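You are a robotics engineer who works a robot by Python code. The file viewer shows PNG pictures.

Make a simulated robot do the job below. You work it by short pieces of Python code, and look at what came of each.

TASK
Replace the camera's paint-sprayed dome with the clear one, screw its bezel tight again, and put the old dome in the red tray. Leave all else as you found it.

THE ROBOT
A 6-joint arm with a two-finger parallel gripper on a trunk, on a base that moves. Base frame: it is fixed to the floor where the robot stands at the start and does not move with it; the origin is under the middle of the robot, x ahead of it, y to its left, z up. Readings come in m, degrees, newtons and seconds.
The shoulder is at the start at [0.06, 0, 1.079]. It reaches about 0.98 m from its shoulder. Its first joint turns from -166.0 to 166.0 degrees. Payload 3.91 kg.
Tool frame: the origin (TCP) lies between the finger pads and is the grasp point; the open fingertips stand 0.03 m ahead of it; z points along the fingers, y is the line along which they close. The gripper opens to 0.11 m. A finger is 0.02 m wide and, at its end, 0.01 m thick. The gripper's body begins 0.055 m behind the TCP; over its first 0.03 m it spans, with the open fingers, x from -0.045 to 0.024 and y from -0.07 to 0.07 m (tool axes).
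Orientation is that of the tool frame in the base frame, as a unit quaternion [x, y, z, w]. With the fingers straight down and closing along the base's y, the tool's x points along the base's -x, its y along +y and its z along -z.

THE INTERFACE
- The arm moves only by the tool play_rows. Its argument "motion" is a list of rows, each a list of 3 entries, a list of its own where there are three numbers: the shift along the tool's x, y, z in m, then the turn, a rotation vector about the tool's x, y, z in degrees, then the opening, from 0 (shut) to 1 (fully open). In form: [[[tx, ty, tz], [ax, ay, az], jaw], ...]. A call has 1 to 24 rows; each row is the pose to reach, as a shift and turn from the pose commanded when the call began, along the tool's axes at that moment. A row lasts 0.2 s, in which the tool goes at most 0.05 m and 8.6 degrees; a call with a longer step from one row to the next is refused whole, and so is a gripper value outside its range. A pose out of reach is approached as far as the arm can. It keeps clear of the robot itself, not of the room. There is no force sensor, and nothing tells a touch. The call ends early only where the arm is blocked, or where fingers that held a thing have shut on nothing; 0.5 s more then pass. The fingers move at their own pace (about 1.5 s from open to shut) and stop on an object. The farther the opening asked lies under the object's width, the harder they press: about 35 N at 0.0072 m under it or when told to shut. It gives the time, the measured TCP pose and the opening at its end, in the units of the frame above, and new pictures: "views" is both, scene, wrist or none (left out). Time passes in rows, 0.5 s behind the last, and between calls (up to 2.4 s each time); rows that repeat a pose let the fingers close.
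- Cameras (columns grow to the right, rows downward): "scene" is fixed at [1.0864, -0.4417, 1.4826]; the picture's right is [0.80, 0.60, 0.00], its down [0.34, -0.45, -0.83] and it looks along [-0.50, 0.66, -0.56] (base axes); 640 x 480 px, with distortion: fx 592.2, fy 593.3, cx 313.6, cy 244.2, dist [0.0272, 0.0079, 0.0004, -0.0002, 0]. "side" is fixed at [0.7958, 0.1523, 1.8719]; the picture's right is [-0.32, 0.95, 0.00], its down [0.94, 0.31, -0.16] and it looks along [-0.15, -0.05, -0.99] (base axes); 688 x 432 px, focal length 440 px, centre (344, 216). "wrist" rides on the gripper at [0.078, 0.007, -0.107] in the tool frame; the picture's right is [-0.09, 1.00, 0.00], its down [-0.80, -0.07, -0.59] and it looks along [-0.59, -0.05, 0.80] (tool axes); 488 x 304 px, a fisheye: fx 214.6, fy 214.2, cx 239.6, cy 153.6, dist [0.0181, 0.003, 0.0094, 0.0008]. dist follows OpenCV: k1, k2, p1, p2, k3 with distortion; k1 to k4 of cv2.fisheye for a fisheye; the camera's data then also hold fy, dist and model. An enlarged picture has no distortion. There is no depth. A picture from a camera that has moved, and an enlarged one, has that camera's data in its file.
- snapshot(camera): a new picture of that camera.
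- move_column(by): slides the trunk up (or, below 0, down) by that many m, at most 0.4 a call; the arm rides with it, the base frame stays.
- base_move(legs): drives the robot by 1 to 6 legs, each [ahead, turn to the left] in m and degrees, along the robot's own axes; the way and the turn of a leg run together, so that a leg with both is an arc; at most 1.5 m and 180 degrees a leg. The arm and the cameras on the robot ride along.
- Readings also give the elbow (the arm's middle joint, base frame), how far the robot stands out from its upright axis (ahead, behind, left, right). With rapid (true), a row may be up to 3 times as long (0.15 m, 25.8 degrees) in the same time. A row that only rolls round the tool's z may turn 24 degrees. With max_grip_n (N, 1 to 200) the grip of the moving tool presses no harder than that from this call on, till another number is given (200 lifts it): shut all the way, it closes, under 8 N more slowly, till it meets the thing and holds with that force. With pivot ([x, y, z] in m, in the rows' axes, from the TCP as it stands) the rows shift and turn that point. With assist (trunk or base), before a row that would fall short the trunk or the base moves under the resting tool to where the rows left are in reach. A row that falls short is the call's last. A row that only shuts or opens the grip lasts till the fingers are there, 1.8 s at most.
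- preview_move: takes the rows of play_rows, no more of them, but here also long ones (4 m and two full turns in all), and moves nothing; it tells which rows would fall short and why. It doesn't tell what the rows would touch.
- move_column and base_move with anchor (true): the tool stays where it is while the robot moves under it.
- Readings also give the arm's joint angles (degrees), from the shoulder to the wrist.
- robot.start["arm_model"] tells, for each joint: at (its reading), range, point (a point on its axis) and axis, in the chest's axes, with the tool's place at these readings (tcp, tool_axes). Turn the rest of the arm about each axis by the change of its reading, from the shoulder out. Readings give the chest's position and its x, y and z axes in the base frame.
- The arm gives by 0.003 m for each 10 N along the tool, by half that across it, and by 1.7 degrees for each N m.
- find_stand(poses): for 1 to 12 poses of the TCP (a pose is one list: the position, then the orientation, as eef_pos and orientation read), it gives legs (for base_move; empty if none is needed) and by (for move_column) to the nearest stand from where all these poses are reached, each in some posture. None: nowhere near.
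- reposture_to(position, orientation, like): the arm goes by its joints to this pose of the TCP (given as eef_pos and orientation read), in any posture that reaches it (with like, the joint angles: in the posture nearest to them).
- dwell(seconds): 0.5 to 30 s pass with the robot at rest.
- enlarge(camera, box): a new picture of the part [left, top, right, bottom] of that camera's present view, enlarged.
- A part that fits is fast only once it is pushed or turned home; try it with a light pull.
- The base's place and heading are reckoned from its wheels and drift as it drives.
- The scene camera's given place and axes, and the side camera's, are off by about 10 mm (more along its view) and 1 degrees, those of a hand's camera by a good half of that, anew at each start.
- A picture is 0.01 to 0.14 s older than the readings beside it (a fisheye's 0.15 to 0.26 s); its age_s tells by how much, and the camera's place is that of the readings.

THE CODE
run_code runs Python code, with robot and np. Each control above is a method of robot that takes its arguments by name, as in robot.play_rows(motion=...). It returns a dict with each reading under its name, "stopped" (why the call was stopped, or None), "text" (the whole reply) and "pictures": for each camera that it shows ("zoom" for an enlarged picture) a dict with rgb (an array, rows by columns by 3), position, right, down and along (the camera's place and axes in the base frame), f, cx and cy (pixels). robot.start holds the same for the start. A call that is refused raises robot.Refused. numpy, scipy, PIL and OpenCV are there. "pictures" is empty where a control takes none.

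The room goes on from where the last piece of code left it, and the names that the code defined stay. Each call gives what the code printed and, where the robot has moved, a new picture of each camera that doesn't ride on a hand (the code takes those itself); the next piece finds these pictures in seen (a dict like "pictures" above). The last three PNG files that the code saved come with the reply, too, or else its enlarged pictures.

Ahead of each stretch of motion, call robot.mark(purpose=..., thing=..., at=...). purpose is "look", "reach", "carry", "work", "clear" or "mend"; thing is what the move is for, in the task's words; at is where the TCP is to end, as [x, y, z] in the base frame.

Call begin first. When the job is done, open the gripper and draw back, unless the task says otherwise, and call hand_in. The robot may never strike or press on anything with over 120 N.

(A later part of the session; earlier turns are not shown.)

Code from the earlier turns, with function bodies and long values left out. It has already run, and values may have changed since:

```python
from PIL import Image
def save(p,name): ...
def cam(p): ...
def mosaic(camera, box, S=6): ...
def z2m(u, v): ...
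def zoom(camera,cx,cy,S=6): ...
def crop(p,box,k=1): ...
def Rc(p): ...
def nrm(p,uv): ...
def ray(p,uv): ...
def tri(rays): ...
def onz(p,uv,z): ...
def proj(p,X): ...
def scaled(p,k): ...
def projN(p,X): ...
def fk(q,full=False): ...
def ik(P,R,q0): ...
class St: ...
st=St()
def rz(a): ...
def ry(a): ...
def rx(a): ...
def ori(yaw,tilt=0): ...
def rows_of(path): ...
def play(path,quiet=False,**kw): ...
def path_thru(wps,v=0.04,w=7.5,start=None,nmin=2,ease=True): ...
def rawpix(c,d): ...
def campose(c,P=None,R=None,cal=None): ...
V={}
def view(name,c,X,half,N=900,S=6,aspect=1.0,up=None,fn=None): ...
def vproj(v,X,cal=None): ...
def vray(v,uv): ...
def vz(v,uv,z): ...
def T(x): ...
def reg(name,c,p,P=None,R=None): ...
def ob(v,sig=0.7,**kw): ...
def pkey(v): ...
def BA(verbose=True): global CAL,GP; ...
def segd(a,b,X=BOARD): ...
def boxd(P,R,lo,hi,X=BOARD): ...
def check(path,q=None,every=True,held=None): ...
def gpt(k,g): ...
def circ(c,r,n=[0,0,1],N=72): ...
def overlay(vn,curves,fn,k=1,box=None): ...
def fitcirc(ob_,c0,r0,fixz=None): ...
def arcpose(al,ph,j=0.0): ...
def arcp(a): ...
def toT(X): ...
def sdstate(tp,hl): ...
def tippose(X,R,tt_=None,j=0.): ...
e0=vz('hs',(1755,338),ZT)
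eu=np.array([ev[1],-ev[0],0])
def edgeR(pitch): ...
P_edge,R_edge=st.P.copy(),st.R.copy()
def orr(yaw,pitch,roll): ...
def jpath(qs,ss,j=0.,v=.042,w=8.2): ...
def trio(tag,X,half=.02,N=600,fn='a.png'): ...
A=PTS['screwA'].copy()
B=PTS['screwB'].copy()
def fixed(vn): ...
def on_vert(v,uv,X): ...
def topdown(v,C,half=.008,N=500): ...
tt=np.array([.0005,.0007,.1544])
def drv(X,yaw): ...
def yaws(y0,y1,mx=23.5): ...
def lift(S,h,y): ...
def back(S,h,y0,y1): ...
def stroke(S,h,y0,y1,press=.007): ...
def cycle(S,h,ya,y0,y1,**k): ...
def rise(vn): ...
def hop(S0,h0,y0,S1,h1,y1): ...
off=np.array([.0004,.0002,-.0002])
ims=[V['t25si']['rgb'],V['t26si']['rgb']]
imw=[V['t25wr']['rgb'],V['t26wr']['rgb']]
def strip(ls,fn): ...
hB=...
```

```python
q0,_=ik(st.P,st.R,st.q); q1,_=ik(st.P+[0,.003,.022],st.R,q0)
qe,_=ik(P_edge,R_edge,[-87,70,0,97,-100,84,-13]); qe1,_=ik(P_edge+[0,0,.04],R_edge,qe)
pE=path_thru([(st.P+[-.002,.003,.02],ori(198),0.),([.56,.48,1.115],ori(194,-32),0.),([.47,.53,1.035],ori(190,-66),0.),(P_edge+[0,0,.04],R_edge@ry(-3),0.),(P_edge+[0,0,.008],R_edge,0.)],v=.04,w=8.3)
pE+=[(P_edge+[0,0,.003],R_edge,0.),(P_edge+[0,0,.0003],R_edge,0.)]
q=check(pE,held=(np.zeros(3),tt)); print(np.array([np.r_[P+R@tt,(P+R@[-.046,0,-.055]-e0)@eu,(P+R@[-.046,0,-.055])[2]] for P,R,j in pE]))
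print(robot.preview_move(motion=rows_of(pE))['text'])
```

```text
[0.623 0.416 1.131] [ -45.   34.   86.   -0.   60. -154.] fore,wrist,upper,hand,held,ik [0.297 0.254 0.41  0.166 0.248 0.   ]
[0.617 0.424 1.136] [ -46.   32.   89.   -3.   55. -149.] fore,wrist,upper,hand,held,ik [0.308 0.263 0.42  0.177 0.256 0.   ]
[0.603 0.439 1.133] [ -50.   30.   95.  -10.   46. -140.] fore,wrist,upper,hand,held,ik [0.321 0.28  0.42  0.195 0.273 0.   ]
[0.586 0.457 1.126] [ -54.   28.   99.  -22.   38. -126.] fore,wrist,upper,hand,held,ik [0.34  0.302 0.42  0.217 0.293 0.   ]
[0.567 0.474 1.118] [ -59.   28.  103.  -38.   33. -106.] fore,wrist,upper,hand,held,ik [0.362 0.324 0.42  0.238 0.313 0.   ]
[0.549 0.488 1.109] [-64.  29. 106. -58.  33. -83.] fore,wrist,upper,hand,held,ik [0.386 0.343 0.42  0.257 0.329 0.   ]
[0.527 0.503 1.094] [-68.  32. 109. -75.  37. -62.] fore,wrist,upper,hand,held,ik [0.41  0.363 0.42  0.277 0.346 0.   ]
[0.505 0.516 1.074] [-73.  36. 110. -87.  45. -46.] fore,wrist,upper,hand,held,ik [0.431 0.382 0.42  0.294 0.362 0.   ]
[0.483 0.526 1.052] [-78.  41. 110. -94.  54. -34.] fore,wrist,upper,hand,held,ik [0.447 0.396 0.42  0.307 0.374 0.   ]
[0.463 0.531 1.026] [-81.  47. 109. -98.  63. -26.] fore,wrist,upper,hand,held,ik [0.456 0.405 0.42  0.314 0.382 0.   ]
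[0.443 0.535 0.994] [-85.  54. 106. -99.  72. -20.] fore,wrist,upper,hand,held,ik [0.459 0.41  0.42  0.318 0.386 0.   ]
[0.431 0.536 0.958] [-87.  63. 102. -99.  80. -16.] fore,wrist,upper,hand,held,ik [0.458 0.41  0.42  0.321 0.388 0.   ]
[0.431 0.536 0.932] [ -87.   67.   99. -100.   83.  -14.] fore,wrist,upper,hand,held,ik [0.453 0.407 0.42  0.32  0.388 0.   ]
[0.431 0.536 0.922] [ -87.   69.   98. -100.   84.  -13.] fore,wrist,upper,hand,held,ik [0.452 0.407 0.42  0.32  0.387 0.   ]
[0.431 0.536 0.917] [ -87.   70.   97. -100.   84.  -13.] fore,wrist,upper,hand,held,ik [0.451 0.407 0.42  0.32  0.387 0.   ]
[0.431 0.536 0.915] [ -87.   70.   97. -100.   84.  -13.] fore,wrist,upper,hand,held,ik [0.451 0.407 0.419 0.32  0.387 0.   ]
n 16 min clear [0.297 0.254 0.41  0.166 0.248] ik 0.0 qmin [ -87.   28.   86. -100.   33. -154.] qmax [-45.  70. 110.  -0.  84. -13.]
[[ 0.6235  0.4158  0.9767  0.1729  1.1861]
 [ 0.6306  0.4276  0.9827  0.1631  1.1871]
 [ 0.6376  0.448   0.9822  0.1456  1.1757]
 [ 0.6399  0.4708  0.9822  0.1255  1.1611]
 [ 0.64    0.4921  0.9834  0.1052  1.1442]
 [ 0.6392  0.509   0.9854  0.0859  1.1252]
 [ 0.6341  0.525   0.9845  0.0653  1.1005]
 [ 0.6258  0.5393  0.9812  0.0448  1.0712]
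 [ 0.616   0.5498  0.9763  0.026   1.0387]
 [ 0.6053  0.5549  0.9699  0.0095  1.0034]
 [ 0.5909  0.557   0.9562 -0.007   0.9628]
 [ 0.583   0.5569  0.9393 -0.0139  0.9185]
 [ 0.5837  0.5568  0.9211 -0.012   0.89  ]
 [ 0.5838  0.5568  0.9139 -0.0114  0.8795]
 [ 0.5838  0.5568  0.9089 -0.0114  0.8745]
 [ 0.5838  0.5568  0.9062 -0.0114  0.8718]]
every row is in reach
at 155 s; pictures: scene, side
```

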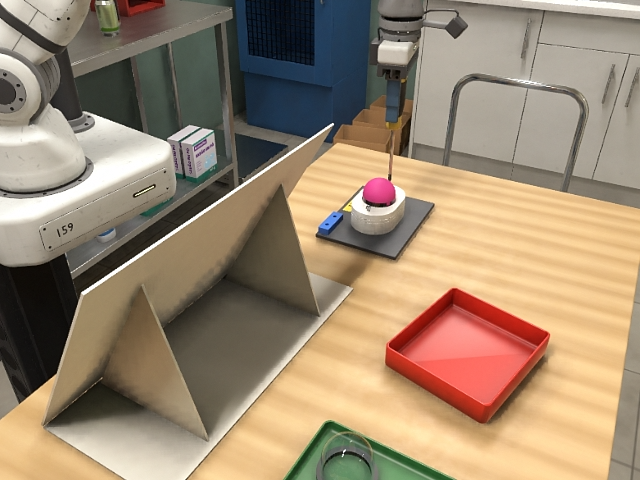

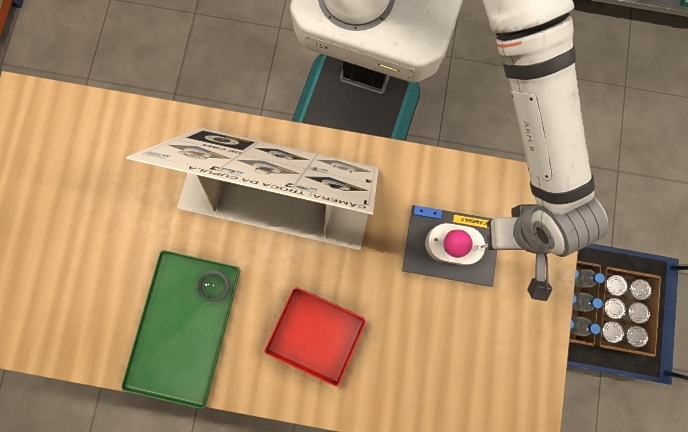

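```python
robot.mark(purpose='carry',thing='screwdriver',at=P_edge.tolist())
r=play(pE+[(pE[-1][0],R_edge,.5)])
C0=(A+B)/2; YB=np.degrees(np.arctan2(*(B-A)[1::-1])); print(C0,YB)
bv=(B-A)/np.linalg.norm(B-A); bv[2]=0; bu=np.array([bv[1],-bv[0],0])
ZB=0.951
view('ref_s','side',C0,.075,N=1200,fn='a.png'); view('ref_c','scene',C0+[0,0,-.005],.065,N=1100,up=[0,0,1]); view('g28s','side',T([0.0,0,.03]),0.14,N=1000,fn='b.png')
for uv in [(608,341),(880,380),(1081,585),(1080,645),(830,828),(550,773),(407,520),(408,595),(575,570),(740,756)]:
    X=vz('c1',uv,ZB)-C0; print(uv,round(X@bu,4),round(X@bv,4))
X=vz('ref_c',(480,800),ZB)
for y in (800,873,922,1088): print(on_vert('ref_c',(480,y),X)[2])
print('dome',on_vert('ref_c',(552,222),C0),on_vert('ref_c',(305,490),C0),on_vert('ref_c',(801,490),C0),on_vert('ref_c',(294,545),C0),on_vert('ref_c',(806,545),C0))
```

```text
t 158.5 cmd [0.431  0.5362 0.9146] err mm [ 1.6 -0.5 -1.8] deg [ 0.01  0.03 -0.26] w 0.0548 q [-86.9, 70.3, 0.0, 96.7, -100.1, 84.3, -12.9] trunk 0.006
[0.6318 0.3693 0.9547] 98.75720666268326
(608, 341) -0.0387 -0.0295
(880, 380) -0.0401 0.019
(1081, 585) -0.0101 0.0587
(1080, 645) 0.0005 0.0598
(830, 828) 0.0398 0.0205
(550, 773) 0.0387 -0.0291
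(407, 520) -0.001 -0.0601
(408, 595) 0.012 -0.0581
(575, 570) 0.0026 -0.0297
(740, 756) 0.03 0.0033
0.951
0.9413665224660034
0.9348491945122324
0.9124597411983384
dome [0.632  0.3695 0.9934] [0.6072 0.3543 0.9584] [0.6579 0.3832 0.9584] [0.606  0.3535 0.951 ] [0.6585 0.3835 0.951 ]
at 159 s; pictures: scene, side, a.png, b.png
```

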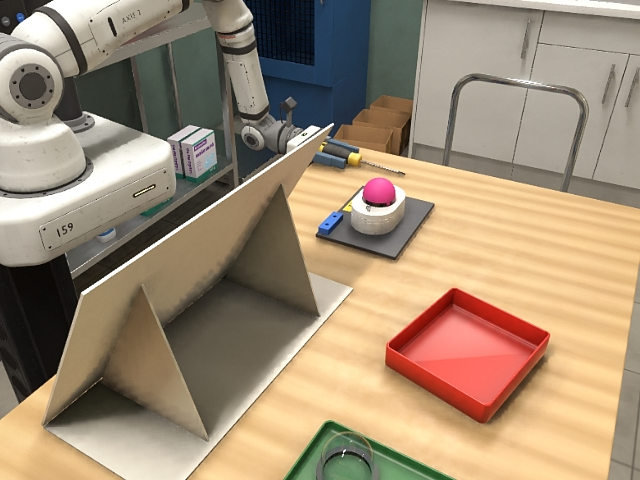

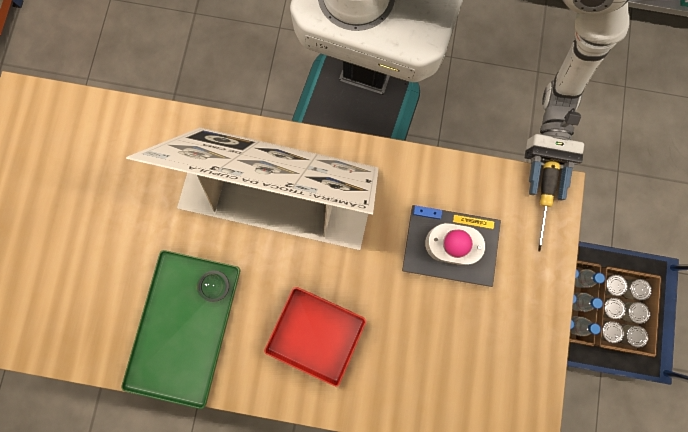

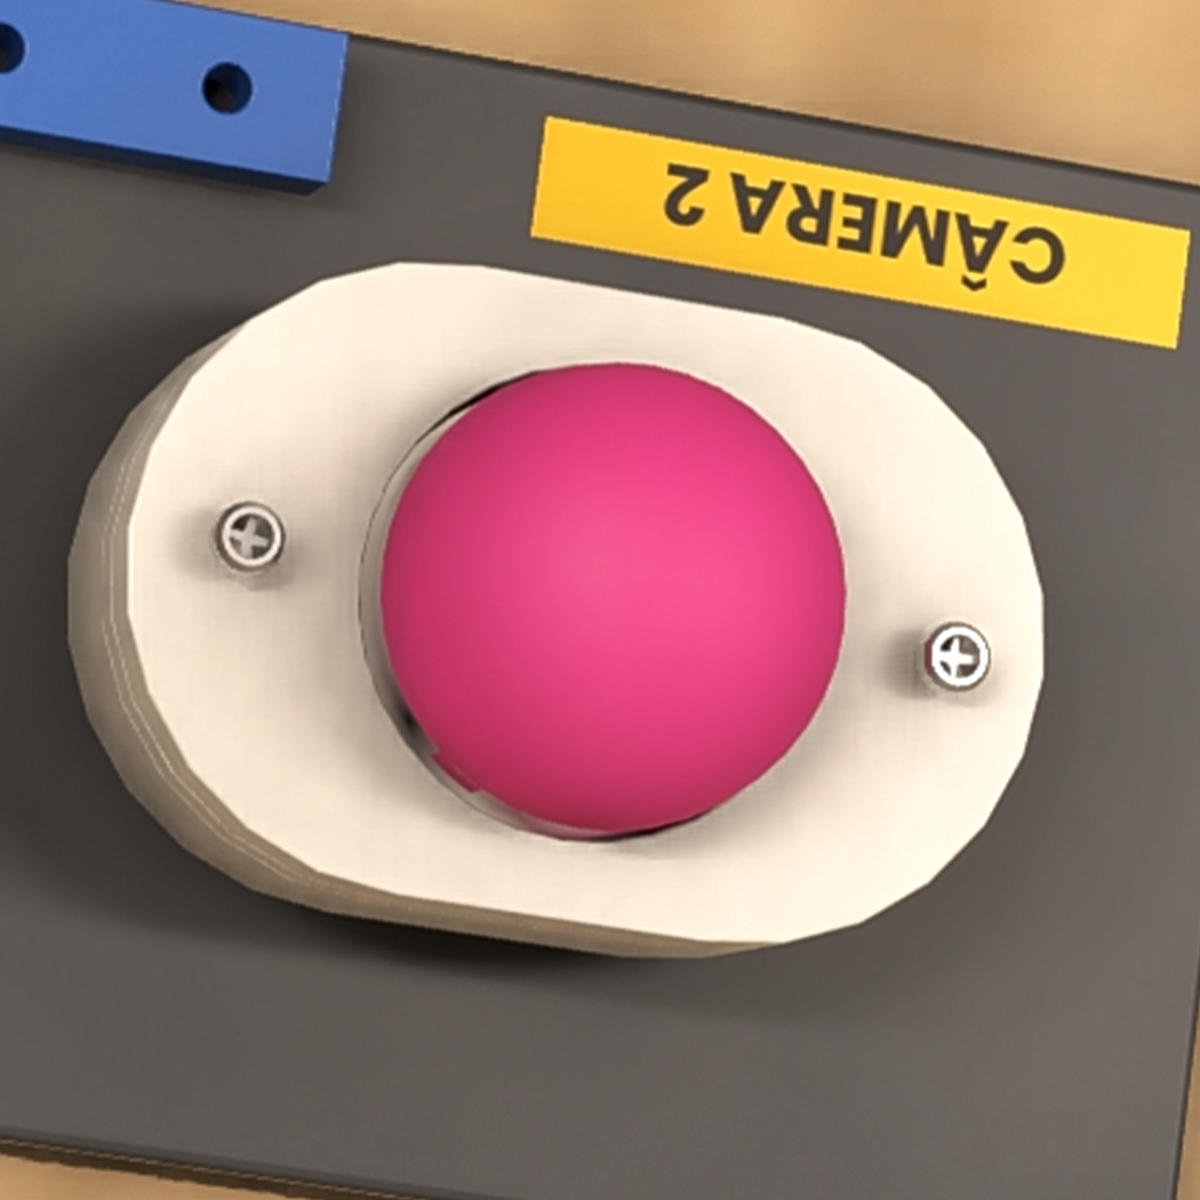

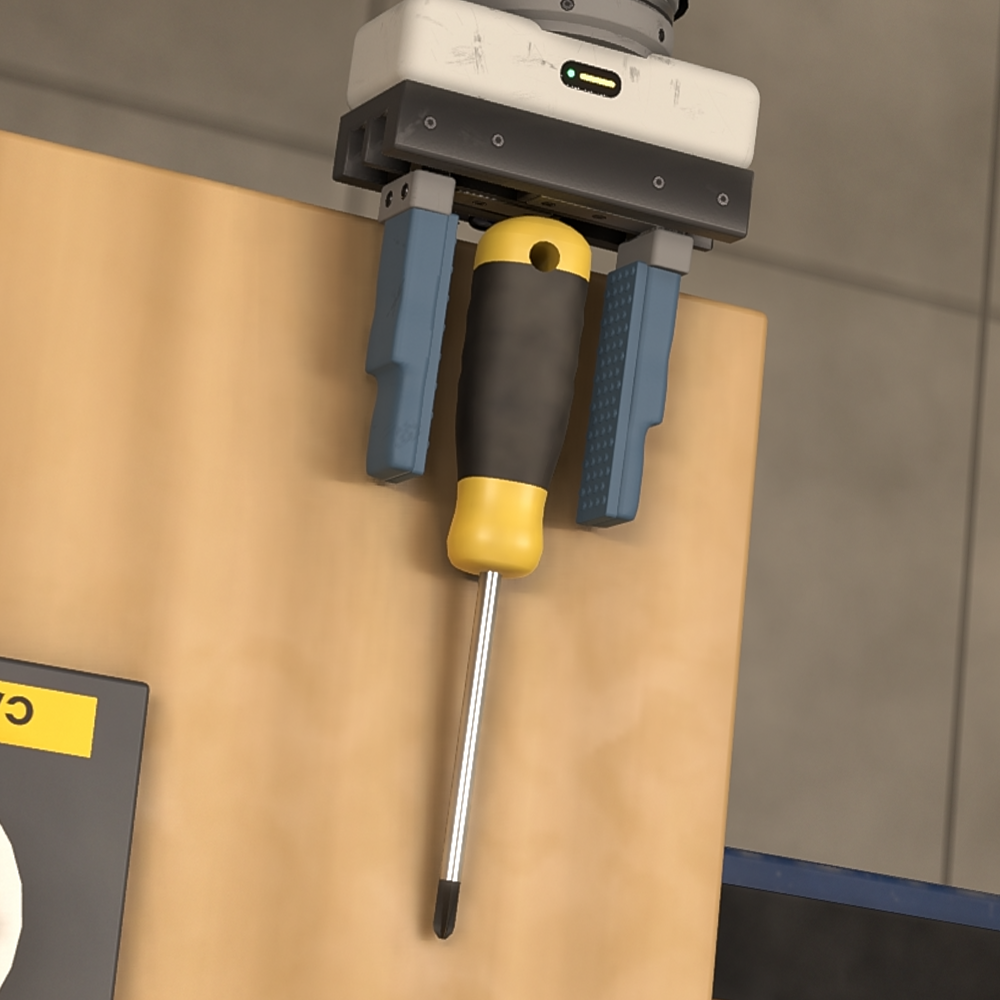

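```python
Rb=ori(YB); Pb=np.r_[C0[:2]-off[:2],.9735]
q0,_=ik(st.P,st.R,st.q); q1,_=ik(st.P+[-.004,0,.05],st.R,q0); q3,_=ik(Pb+[0,0,.065],Rb,[-40,40,0,95,0,45,-58])
Pm,Rm=fk(q1*.5+q3*.5+np.array([0,-7,0,0,0,0,0]))
pF=path_thru([(st.P+[-.005,0,.045],st.R@ry(-3),.55),(Pm,Rm,.8),(Pb+[0,0,.06],Rb,.92),(Pb,Rb,.9)],v=.042,w=8.3)
q=check(pF); print(np.array([np.r_[P+R@[0,.055*j,.03],P+R@[0,-.055*j,.03]] for P,R,j in pF]))
dome_c=np.r_[C0[:2],.9595]
print([round(min(np.linalg.norm(P+R@[sx*.01,sy*.055*j,zz]-dome_c) for sx in(-1,0,1) for sy in (1,-1) for zz in (0,.015,.03))-.029,3) for P,R,j in pF])
```

```text
[0.429 0.536 0.93 ] [ -87.   68.   99. -100.   83.  -14.] fore,wrist,upper,hand,held,ik [0.454 0.408 0.42  0.321 1.    0.   ]
[0.426 0.536 0.961] [-87.  62. 102. -98.  81. -16.] fore,wrist,upper,hand,held,ik [0.464 0.414 0.42  0.325 1.    0.   ]
[0.431 0.53  0.978] [-87.  59. 101. -90.  78. -18.] fore,wrist,upper,hand,held,ik [0.478 0.418 0.42  0.33  1.    0.   ]
[0.444 0.515 0.993] [-85.  56. 101. -84.  75. -20.] fore,wrist,upper,hand,held,ik [0.481 0.411 0.42  0.312 1.    0.   ]
[0.462 0.494 1.005] [-82.  52. 102. -78.  73. -22.] fore,wrist,upper,hand,held,ik [0.472 0.394 0.42  0.286 1.    0.   ]
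[0.484 0.47  1.015] [-78.  49. 103. -72.  70. -24.] fore,wrist,upper,hand,held,ik [0.455 0.372 0.42  0.257 1.    0.   ]
[0.506 0.445 1.022] [-74.  46. 103. -67.  68. -26.] fore,wrist,upper,hand,held,ik [0.433 0.348 0.42  0.228 1.    0.   ]
[0.528 0.424 1.027] [-70.  45. 102. -61.  66. -30.] fore,wrist,upper,hand,held,ik [0.41  0.324 0.42  0.204 1.    0.   ]
[0.546 0.408 1.03 ] [-66.  44. 100. -54.  65. -34.] fore,wrist,upper,hand,held,ik [0.388 0.306 0.42  0.187 1.    0.   ]
[0.561 0.399 1.031] [-62.  43.  99. -48.  63. -37.] fore,wrist,upper,hand,held,ik [0.368 0.292 0.415 0.179 1.    0.   ]
[0.575 0.392 1.032] [-59.  42.  98. -42.  60. -39.] fore,wrist,upper,hand,held,ik [0.344 0.276 0.411 0.174 1.    0.   ]
[0.59  0.385 1.032] [-55.  40.  97. -36.  56. -41.] fore,wrist,upper,hand,held,ik [0.318 0.26  0.405 0.17  1.    0.   ]
[0.604 0.379 1.033] [-51.  40.  97. -29.  53. -45.] fore,wrist,upper,hand,held,ik [0.292 0.244 0.399 0.148 1.    0.   ]
[0.616 0.375 1.033] [-48.  39.  96. -22.  51. -48.] fore,wrist,upper,hand,held,ik [0.267 0.23  0.394 0.13  1.    0.   ]
[0.626 0.371 1.033] [-45.  39.  96. -13.  48. -52.] fore,wrist,upper,hand,held,ik [0.243 0.217 0.389 0.114 1.    0.   ]
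[0.631 0.369 1.033] [-42.  38.  96.  -4.  47. -56.] fore,wrist,upper,hand,held,ik [0.221 0.205 0.385 0.103 1.    0.   ]
[0.631 0.369 1.012] [-41.  40.  97.  -0.  43. -58.] fore,wrist,upper,hand,held,ik [0.203 0.2   0.375 0.099 1.    0.   ]
[0.631 0.369 0.984] [-41.  43.  97.   0.  40. -58.] fore,wrist,upper,hand,held,ik [0.195 0.2   0.361 0.099 1.    0.   ]
[0.631 0.369 0.974] [-41.  44.  97.  -0.  39. -58.] fore,wrist,upper,hand,held,ik [0.192 0.2   0.355 0.099 1.    0.   ]
n 19 min clear [0.192 0.2   0.355 0.099 1.   ] ik 0.0 qmin [ -87.   38.   96. -100.   39.  -58.] qmax [-41.  68. 103.   0.  83. -14.]
[[0.4624 0.5123 0.9275 0.4546 0.5683 0.9275]
 [0.4595 0.5097 0.9578 0.4518 0.5701 0.958 ]
 [0.4612 0.498  0.9709 0.4605 0.5624 0.9737]
 [0.4693 0.4783 0.9818 0.4767 0.5457 0.9868]
 [0.4817 0.4534 0.9907 0.498  0.5229 0.9973]
 [0.4964 0.4265 0.9976 0.5224 0.4966 1.0052]
 [0.5117 0.4002 1.0027 0.5477 0.4698 1.0106]
 [0.5255 0.3776 1.0062 0.5718 0.4453 1.0133]
 [0.5359 0.3615 1.008  0.5926 0.4259 1.0135]
 [0.5431 0.3545 1.0071 0.6084 0.4145 1.0122]
 [0.5518 0.3512 1.0044 0.6237 0.4061 1.0116]
 [0.561  0.3492 1.0025 0.6392 0.3981 1.0107]
 [0.5696 0.3488 1.0012 0.6538 0.391  1.0095]
 [0.5767 0.3501 1.0008 0.6663 0.385  1.0081]
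 [0.5813 0.3532 1.0013 0.6757 0.3804 1.0064]
 [0.5824 0.3582 1.0026 0.6808 0.3775 1.0045]
 [0.5819 0.3615 0.982  0.6808 0.3768 0.982 ]
 [0.5823 0.3616 0.954  0.6804 0.3767 0.954 ]
 [0.5824 0.3616 0.9435 0.6803 0.3767 0.9435]]
[np.float64(0.193), np.float64(0.193), np.float64(0.184), np.float64(0.166), np.float64(0.144), np.float64(0.121), np.float64(0.101), np.float64(0.081), np.float64(0.058), np.float64(0.044), np.float64(0.035), np.float64(0.03), np.float64(0.029), np.float64(0.032), np.float64(0.036), np.float64(0.037), np.float64(0.025), np.float64(0.021), np.float64(0.02)]
at 159 s; pictures: none, as the robot has not moved
```

```python
Pm=Pm+[0,0,.015]
pF=path_thru([(st.P+[-.005,0,.045],st.R@ry(-3),.55),(Pm,Rm,.8),(Pb+[0,0,.055],Rb,.92),(Pb,Rb,.88)],v=.042,w=8.3)
robot.mark(purpose='reach',thing='bezel',at=Pb.tolist())
r=play(pF); print(fk(st.q)[0]-st.P)
view('g29c','scene',C0+[0,0,.0],.075,N=1100,up=[0,0,1],fn='a.png'); view('w29','wrist',C0,.085,N=1000,S=4,fn='b.png')
```

```text
t 162.9 cmd [0.6314 0.3691 0.9735] err mm [ 2.2 -1.5  0.1] deg [ 0.16  0.01 -0.25] w 0.0969 q [-40.4, 43.8, 0.0, 97.0, 0.3, 39.2, -58.5] trunk 0.006
[ 0.0003 -0.001   0.0002]
at 163 s; pictures: scene, side, a.png, b.png
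```

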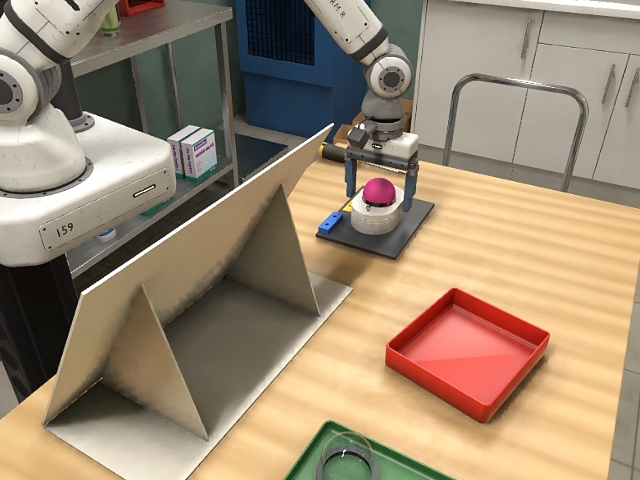

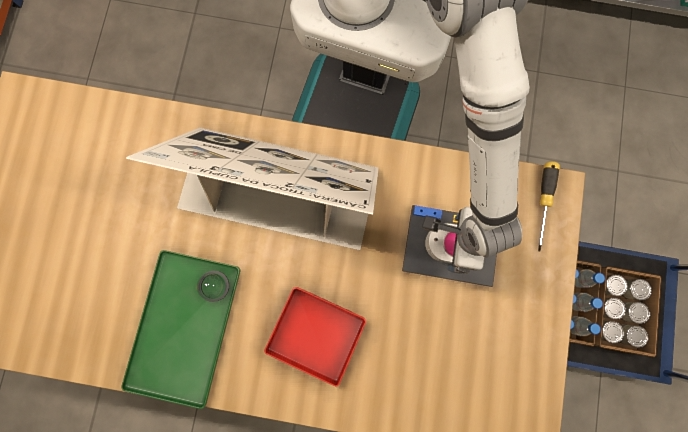

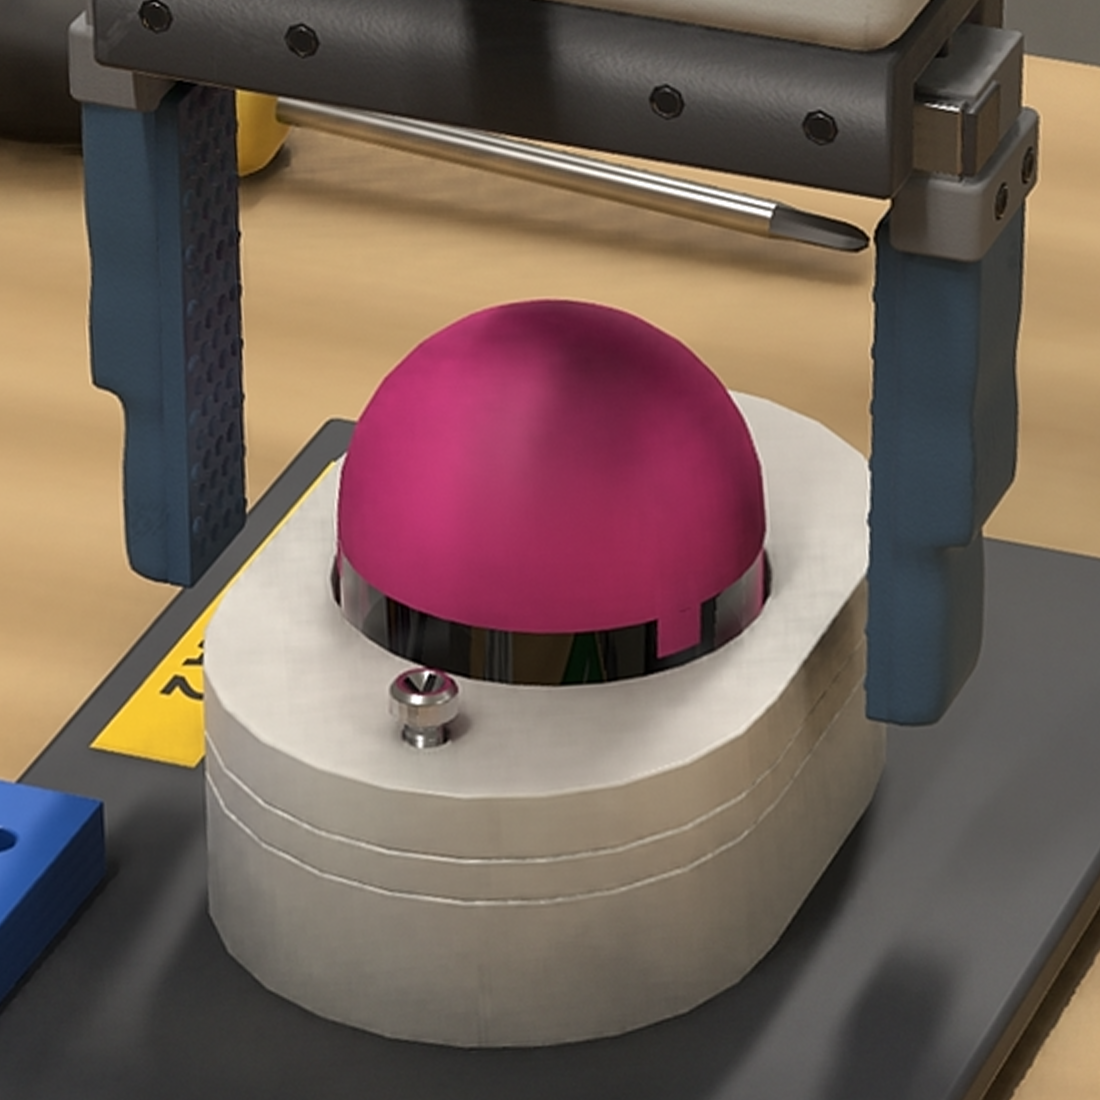

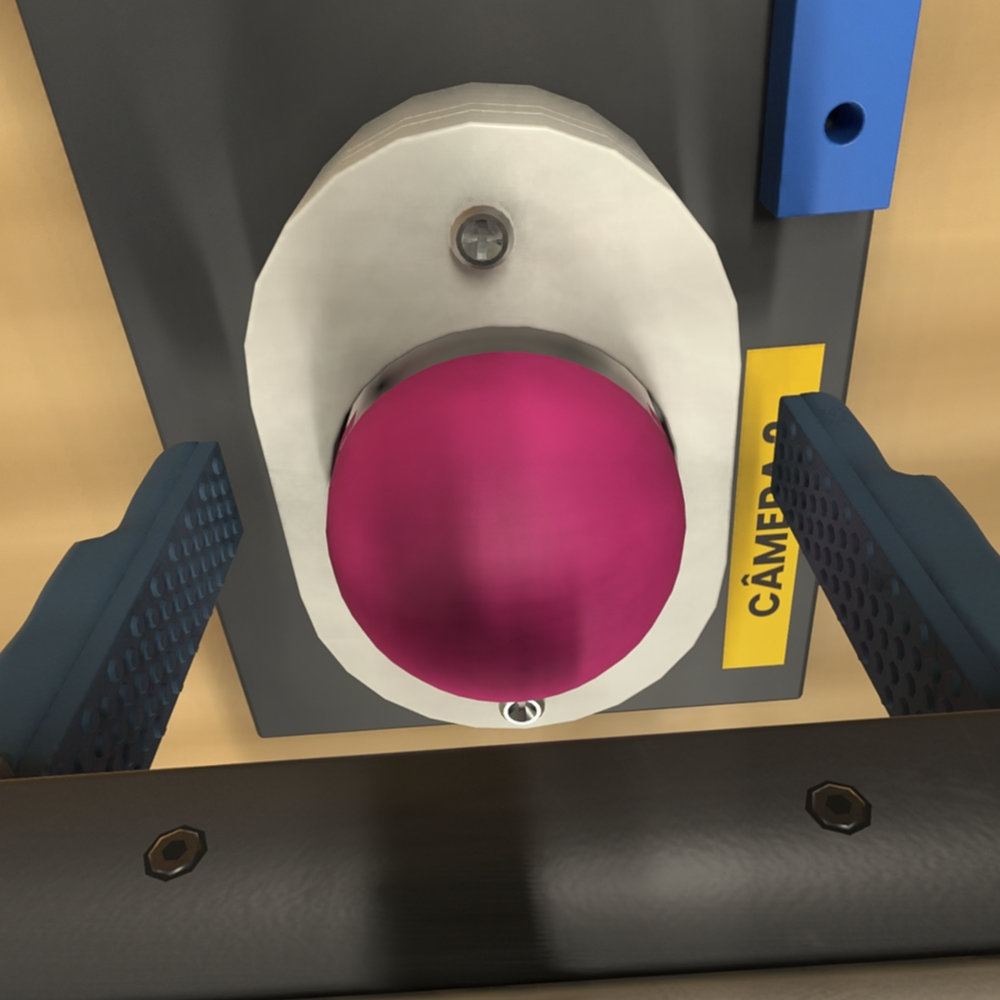

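```python
ob('g29c',1.2,Gp4=(156,17),Gp3=(302,39.5),Gp2=(666.5,102),Gp1=(820,127.5)); ob('w29',1.2,h2=(844,123),b2=(889,208),b3=(779,216),lab1=(824,343),lab4=(747,350),lab3=(723,669),lab2=(784,664),Gp2=(175,853),Gp3=(839,807))
Pb=Pb-[0,0,.0007]
r=play([(Pb,Rb,.8),(Pb,Rb,0.)],max_grip_n=15)
view('w30a','wrist',C0,.085,N=1000,S=4)
robot.mark(purpose='carry',thing='bezel',at=[.775,.40,.9322])
r=play([(Pb+[0,0,z],Rb,0.) for z in (.002,.006,.010,.012)]); print(fk(st.q)[0]-st.P)
view('g30c','scene',C0+[0,0,.0],.075,N=1100,up=[0,0,1],fn='a.png'); view('w30','wrist',C0+[0,0,.012],.085,N=1000,S=4,fn='b.png')
```

```text
t 165.1 cmd [0.6314 0.3691 0.9728] err mm [ 2.2 -1.8  0.5] deg [ 0.24  0.1  -0.16] w 0.0791 q [-40.4, 43.8, 0.0, 97.0, 0.3, 39.2, -58.5] trunk 0.006
t 166.2 cmd [0.6314 0.3691 0.9848] err mm [ 2.7 -1.4 -0.8] deg [ 0.24  0.1  -0.16] w 0.0791 q [-40.4, 42.7, 0.0, 96.9, 0.3, 40.3, -58.5] trunk 0.006
[ 0.0008 -0.0006  0.0002]
at 166 s; pictures: scene, side, a.png, b.png
```

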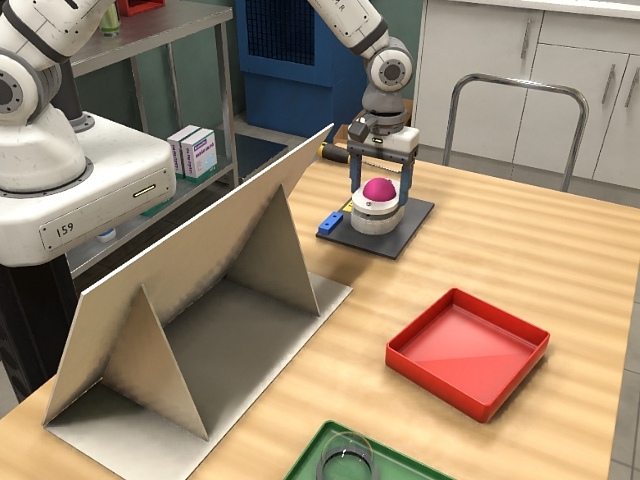

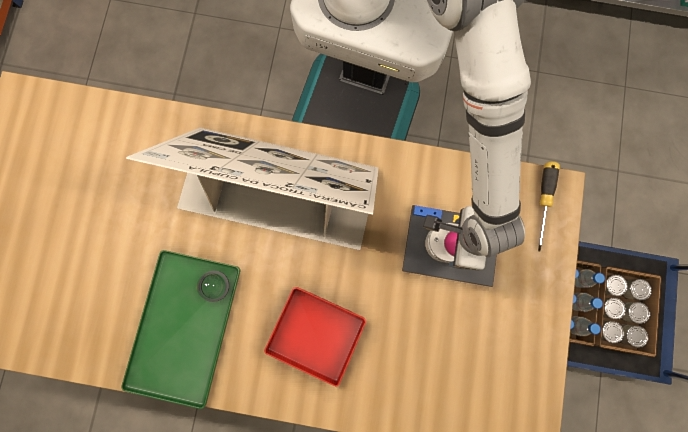

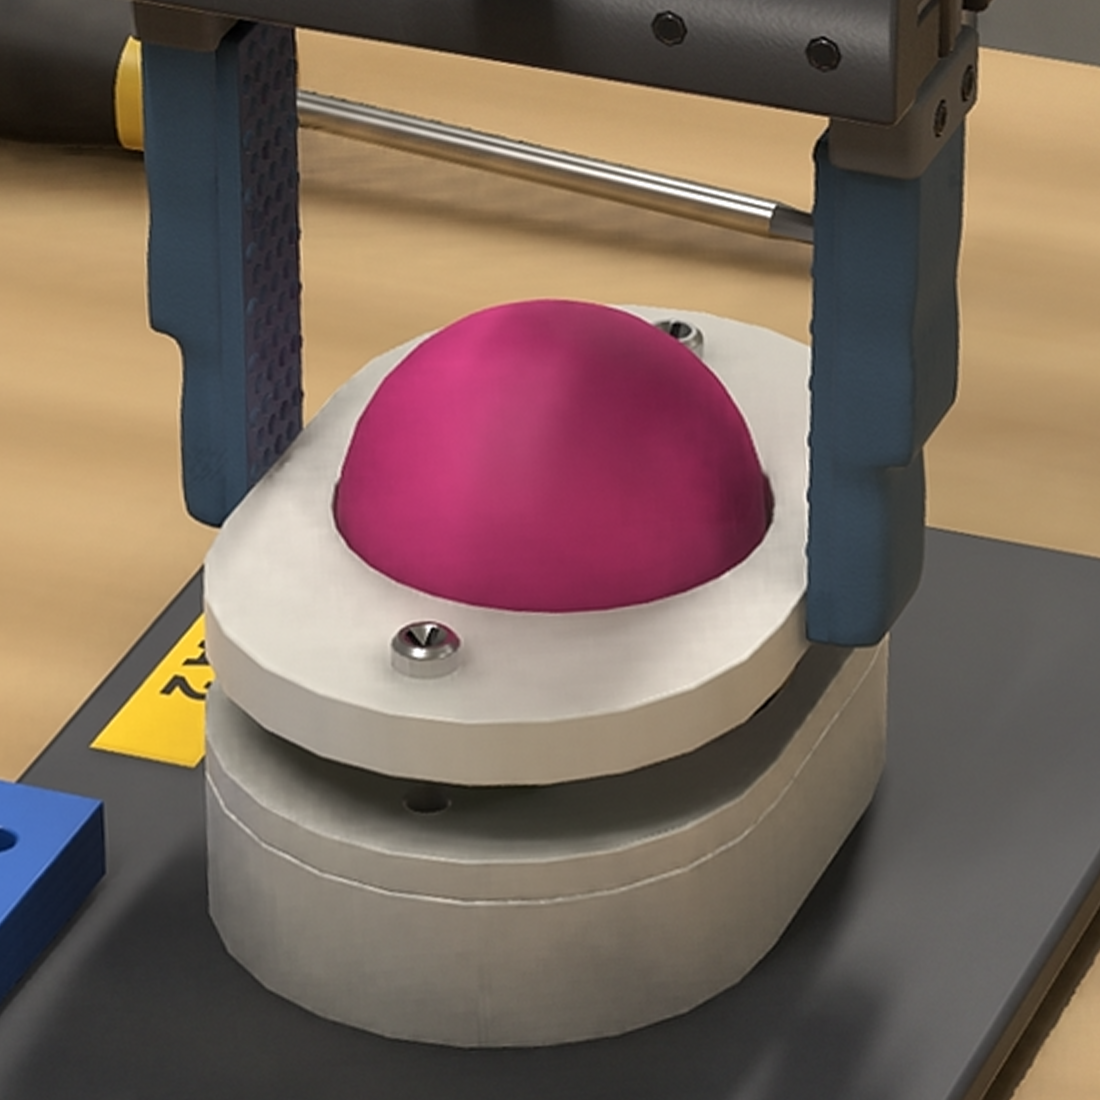

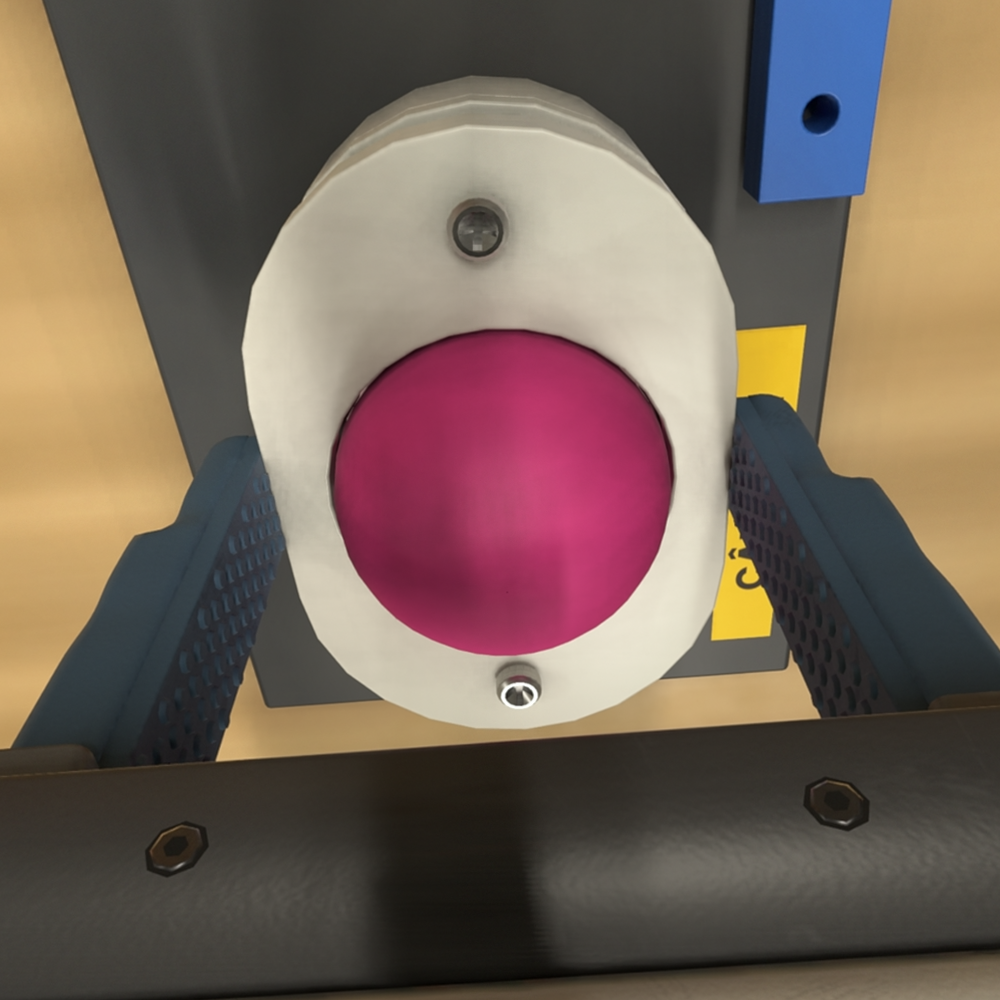

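```python
Pbt=np.array([.782,.405,.9317])
pG=path_thru([(Pb+[0,0,.04],Rb,0.),(Pb+[.012,.003,.066],Rb,0.),([.71,.387,1.046],Rb,0.),(Pbt+[-.012,-.003,.07],Rb,0.),(Pbt+[0,0,.009],Rb,0.)],v=.028)+[(Pbt+[0,0,z],Rb,0.) for z in (.005,.0025,.001,0)]
q=check(pG,every=False)
robot.mark(purpose='carry',thing='bezel',at=Pbt.tolist())
r=play(pG); print(fk(st.q)[0]-st.P)
view('g31c','scene',Pbt+[0,0,-.02],.075,N=1000,up=[0,0,1],fn='a.png'); view('w31','wrist',T(Rb.T@(C0-Pb)),.085,N=1000,S=4,fn='b.png'); view('g31d','scene',C0+[0,0,-.005],.065,N=1100,up=[0,0,1],fn='c.png')
```

```text
n 16 min clear [0.16  0.2   0.213 0.099 1.   ] ik 0.0 qmin [-41.  39.  58.  -0.  41. -64.] qmax [-35.  66.  97.   0.  60. -58.]
t 169.6 cmd [0.782  0.405  0.9317] err mm [ 2.3 -1.1  0.5] deg [ 0.24  0.1  -0.16] w 0.0791 q [-34.7, 65.4, 0.0, 58.1, 0.2, 56.4, -64.1] trunk 0.006
[ 0.0008 -0.0009  0.0018]
at 170 s; pictures: scene, side, a.png, b.png, c.png
```

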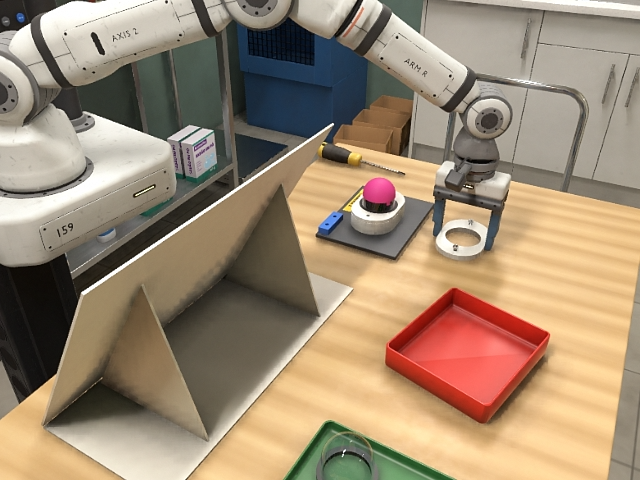

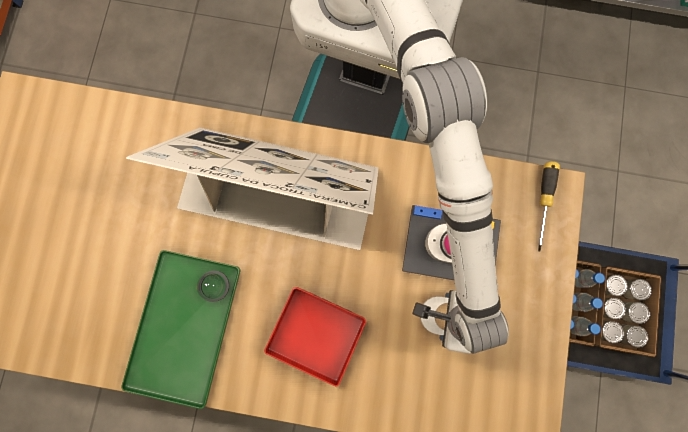

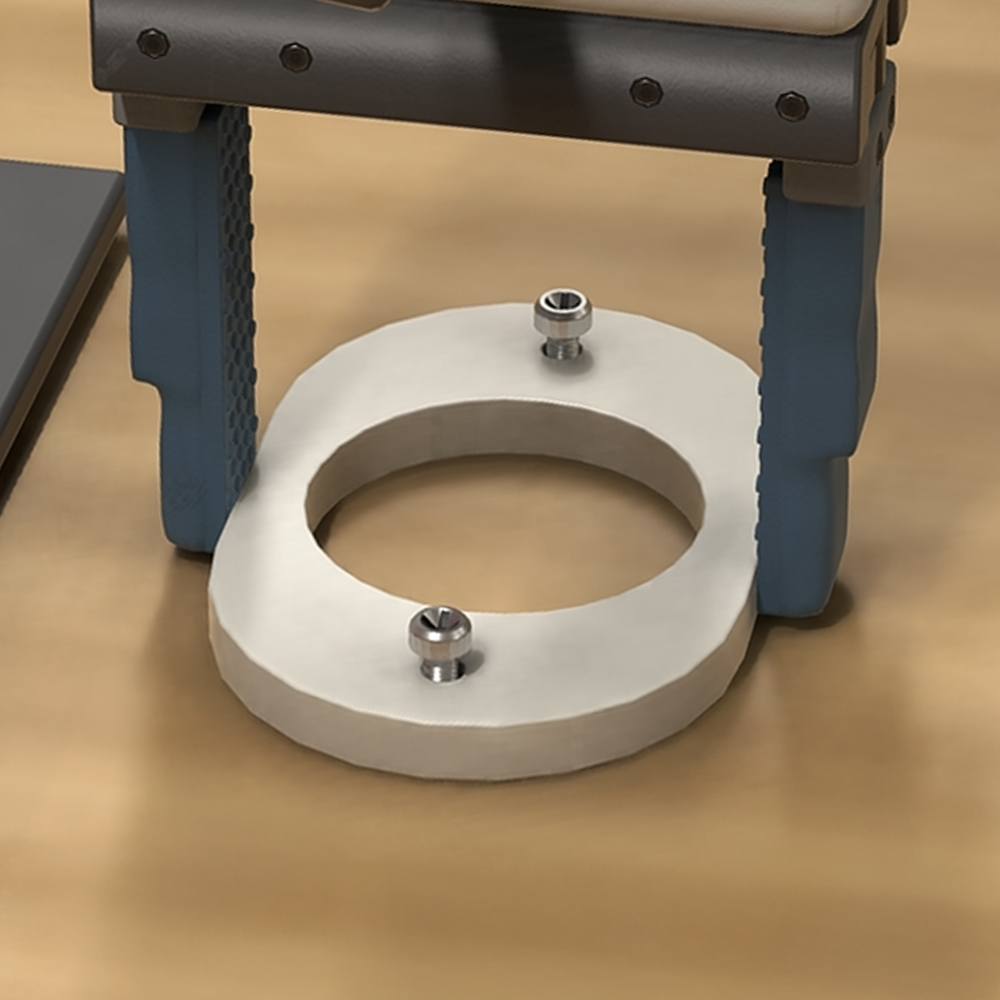

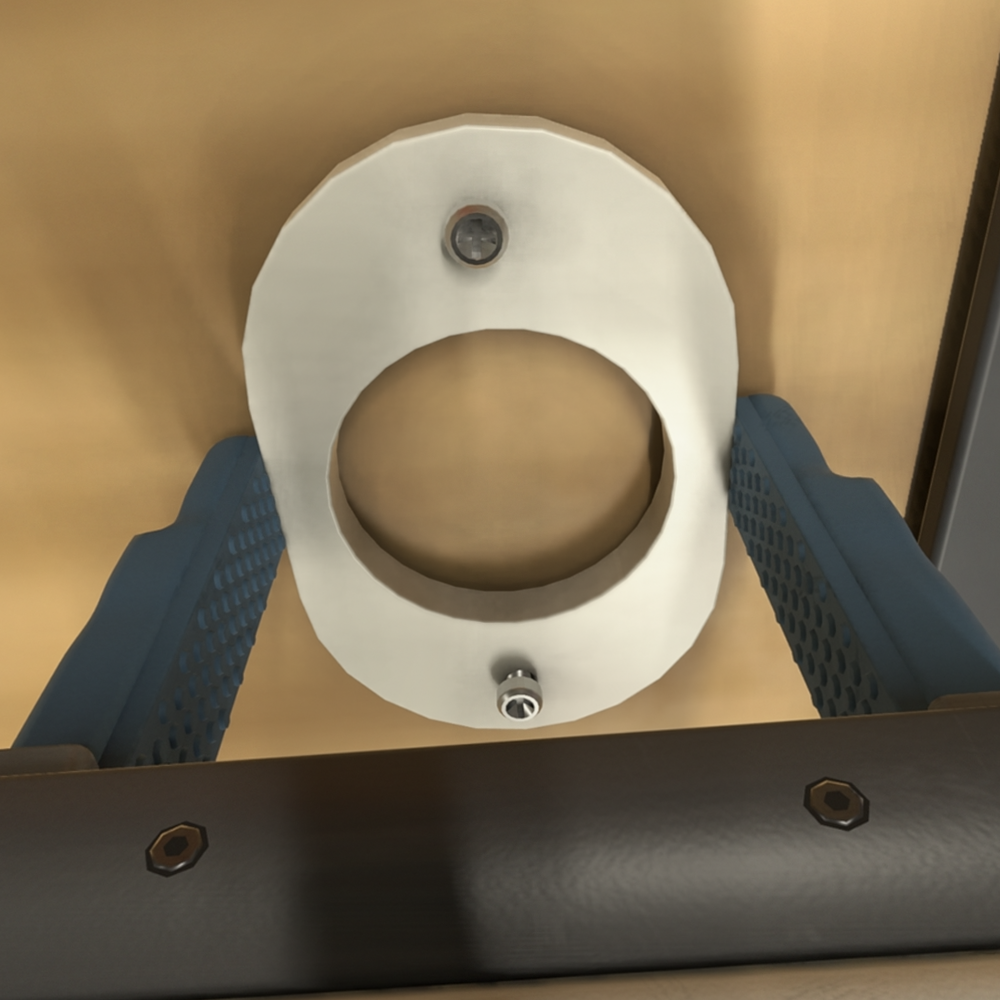

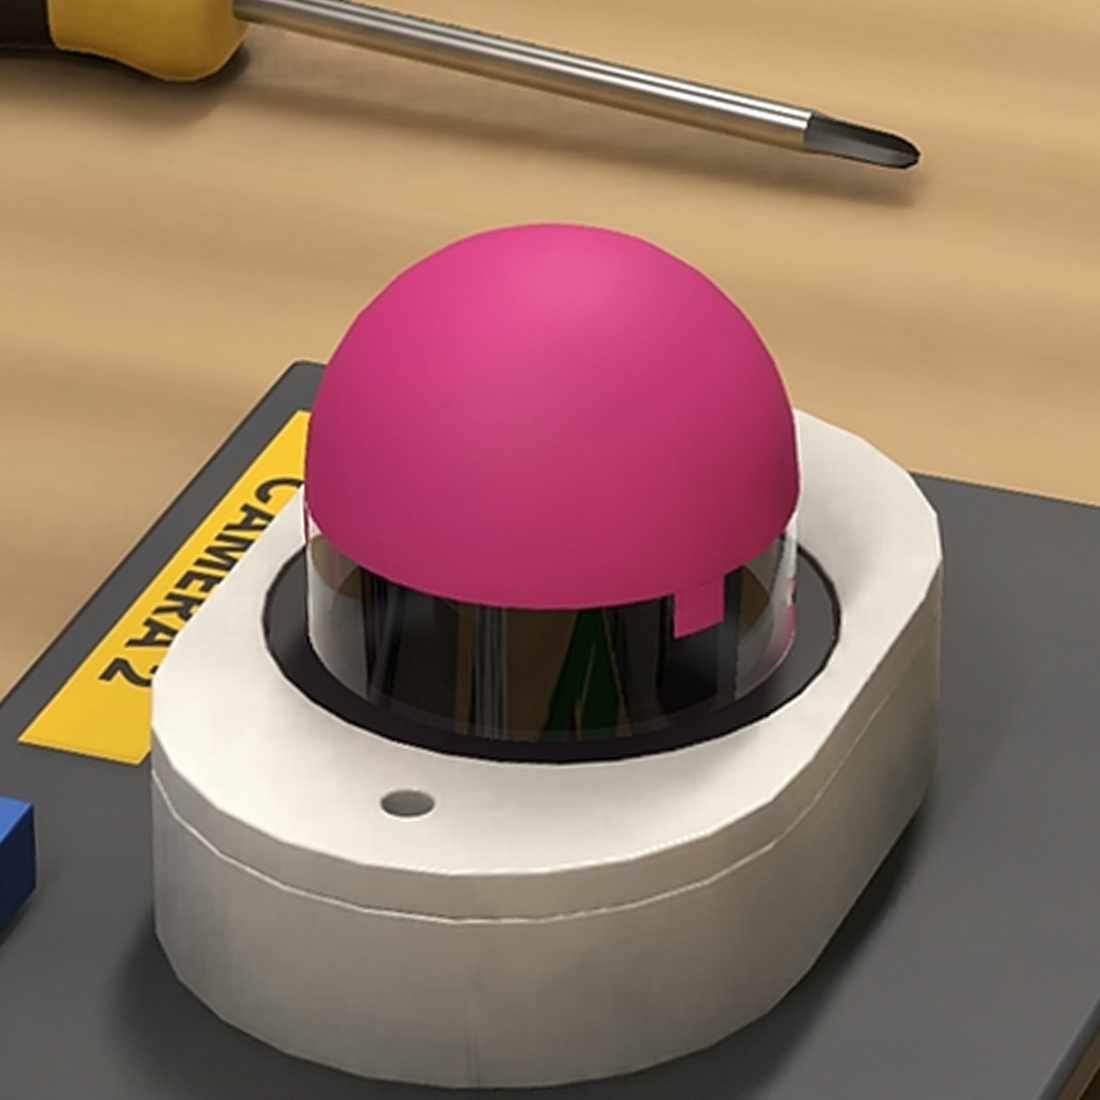

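```python
Pd=np.r_[Pb[:2],.975]
robot.mark(purpose='clear',thing='bezel',at=(Pbt+[0,0,.05]).tolist())
r=play([(Pbt,Rb,.85)])
pH=path_thru([(Pbt+[-.003,0,.04],Rb,.85),([.745,.396,1.03],Rb,.8),([.665,.377,1.04],Rb,.76),(Pd+[0,0,.035],Rb,.74),(Pd,Rb,.66)],v=.04)
print([round(min(np.linalg.norm(P+R@[sx*.01,sy*(.055*j+t_),zz]-dome_c) for sx in(-1,0,1) for sy in (1,-1) for zz in (0,.015,.03) for t_ in (0,.012))-.029,3) for P,R,j in pH])
Pdt=np.array([.765,.283,.9405])
pI=path_thru([(Pd+[0,0,.045],Rb,0.),(Pd+[.012,-.007,.068],Rb,0.),([.70,.325,1.048],Rb,0.),(Pdt+[-.008,.005,.06],Rb,0.),(Pdt+[0,0,.004],Rb,0.)],v=.033,start=(Pd,Rb,0.))+[(Pdt+[0,0,.001],Rb,0.),(Pdt,Rb,0.)]
q=check(pH+pI,every=False)
```

```text
t 170.2 cmd [0.782  0.405  0.9317] err mm [ 2.1 -0.7  0.2] deg [ 0.24  0.1  -0.16] w 0.0935 q [-34.8, 65.5, 0.0, 58.0, 0.2, 56.4, -64.0] trunk 0.006
[np.float64(0.067), np.float64(0.062), np.float64(0.052), np.float64(0.035), np.float64(0.021), np.float64(0.022), np.float64(0.017), np.float64(0.008), np.float64(0.007)]
n 22 min clear [0.1   0.148 0.22  0.055 1.   ] ik 0.0 qmin [-41.  38.  58.  -0.  39. -72.] qmax [-27.  64.  97.   0.  60. -58.]
at 170 s; pictures: scene, side
```

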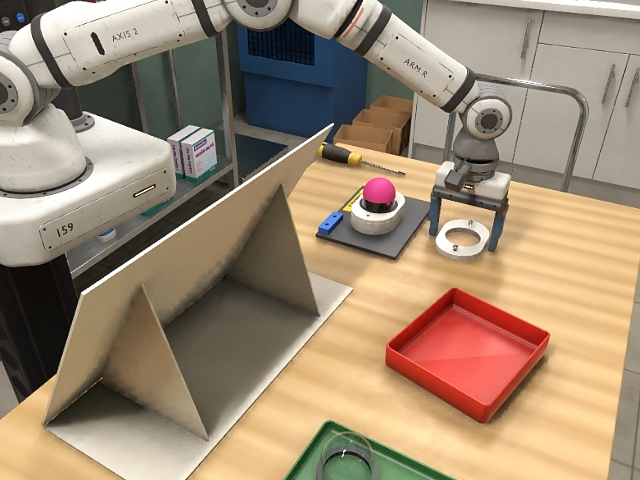

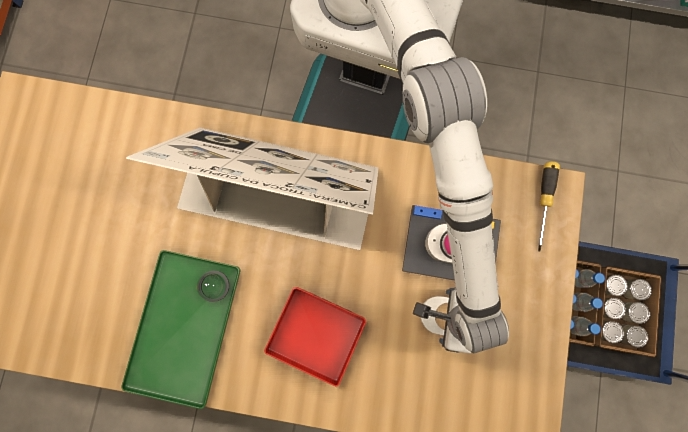

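```python
robot.mark(purpose='reach',thing='paint-sprayed dome',at=Pd.tolist())
pH=path_thru([(Pbt+[-.003,0,.04],Rb,.85),([.74,.395,1.035],Rb,.8),([.655,.375,1.043],Rb,.76),(Pd+[0,0,.04],Rb,.74),(Pd,Rb,.68)],v=.036)
r=play(pH+[(Pd,Rb,0.)],max_grip_n=9); print(fk(st.q)[0]-st.P)
view('g32c','scene',C0,.075,N=1100,up=[0,0,1],fn='a.png'); view('w32','wrist',T([0,0,.025]),.07,N=1000,S=4,fn='b.png'); view('g32s','side',C0,.075,N=1200,fn='c.png')
```

```text
t 174.2 cmd [0.6314 0.3691 0.975 ] err mm [ 1.7 -0.1 -1.6] deg [ 0.01 -0.16 -0.25] w 0.0576 q [-40.7, 43.7, 0.0, 97.0, 0.0, 39.2, -58.0] trunk 0.006
[-0.001   0.0009 -0.0003]
at 174 s; pictures: scene, side, a.png, b.png, c.png
```

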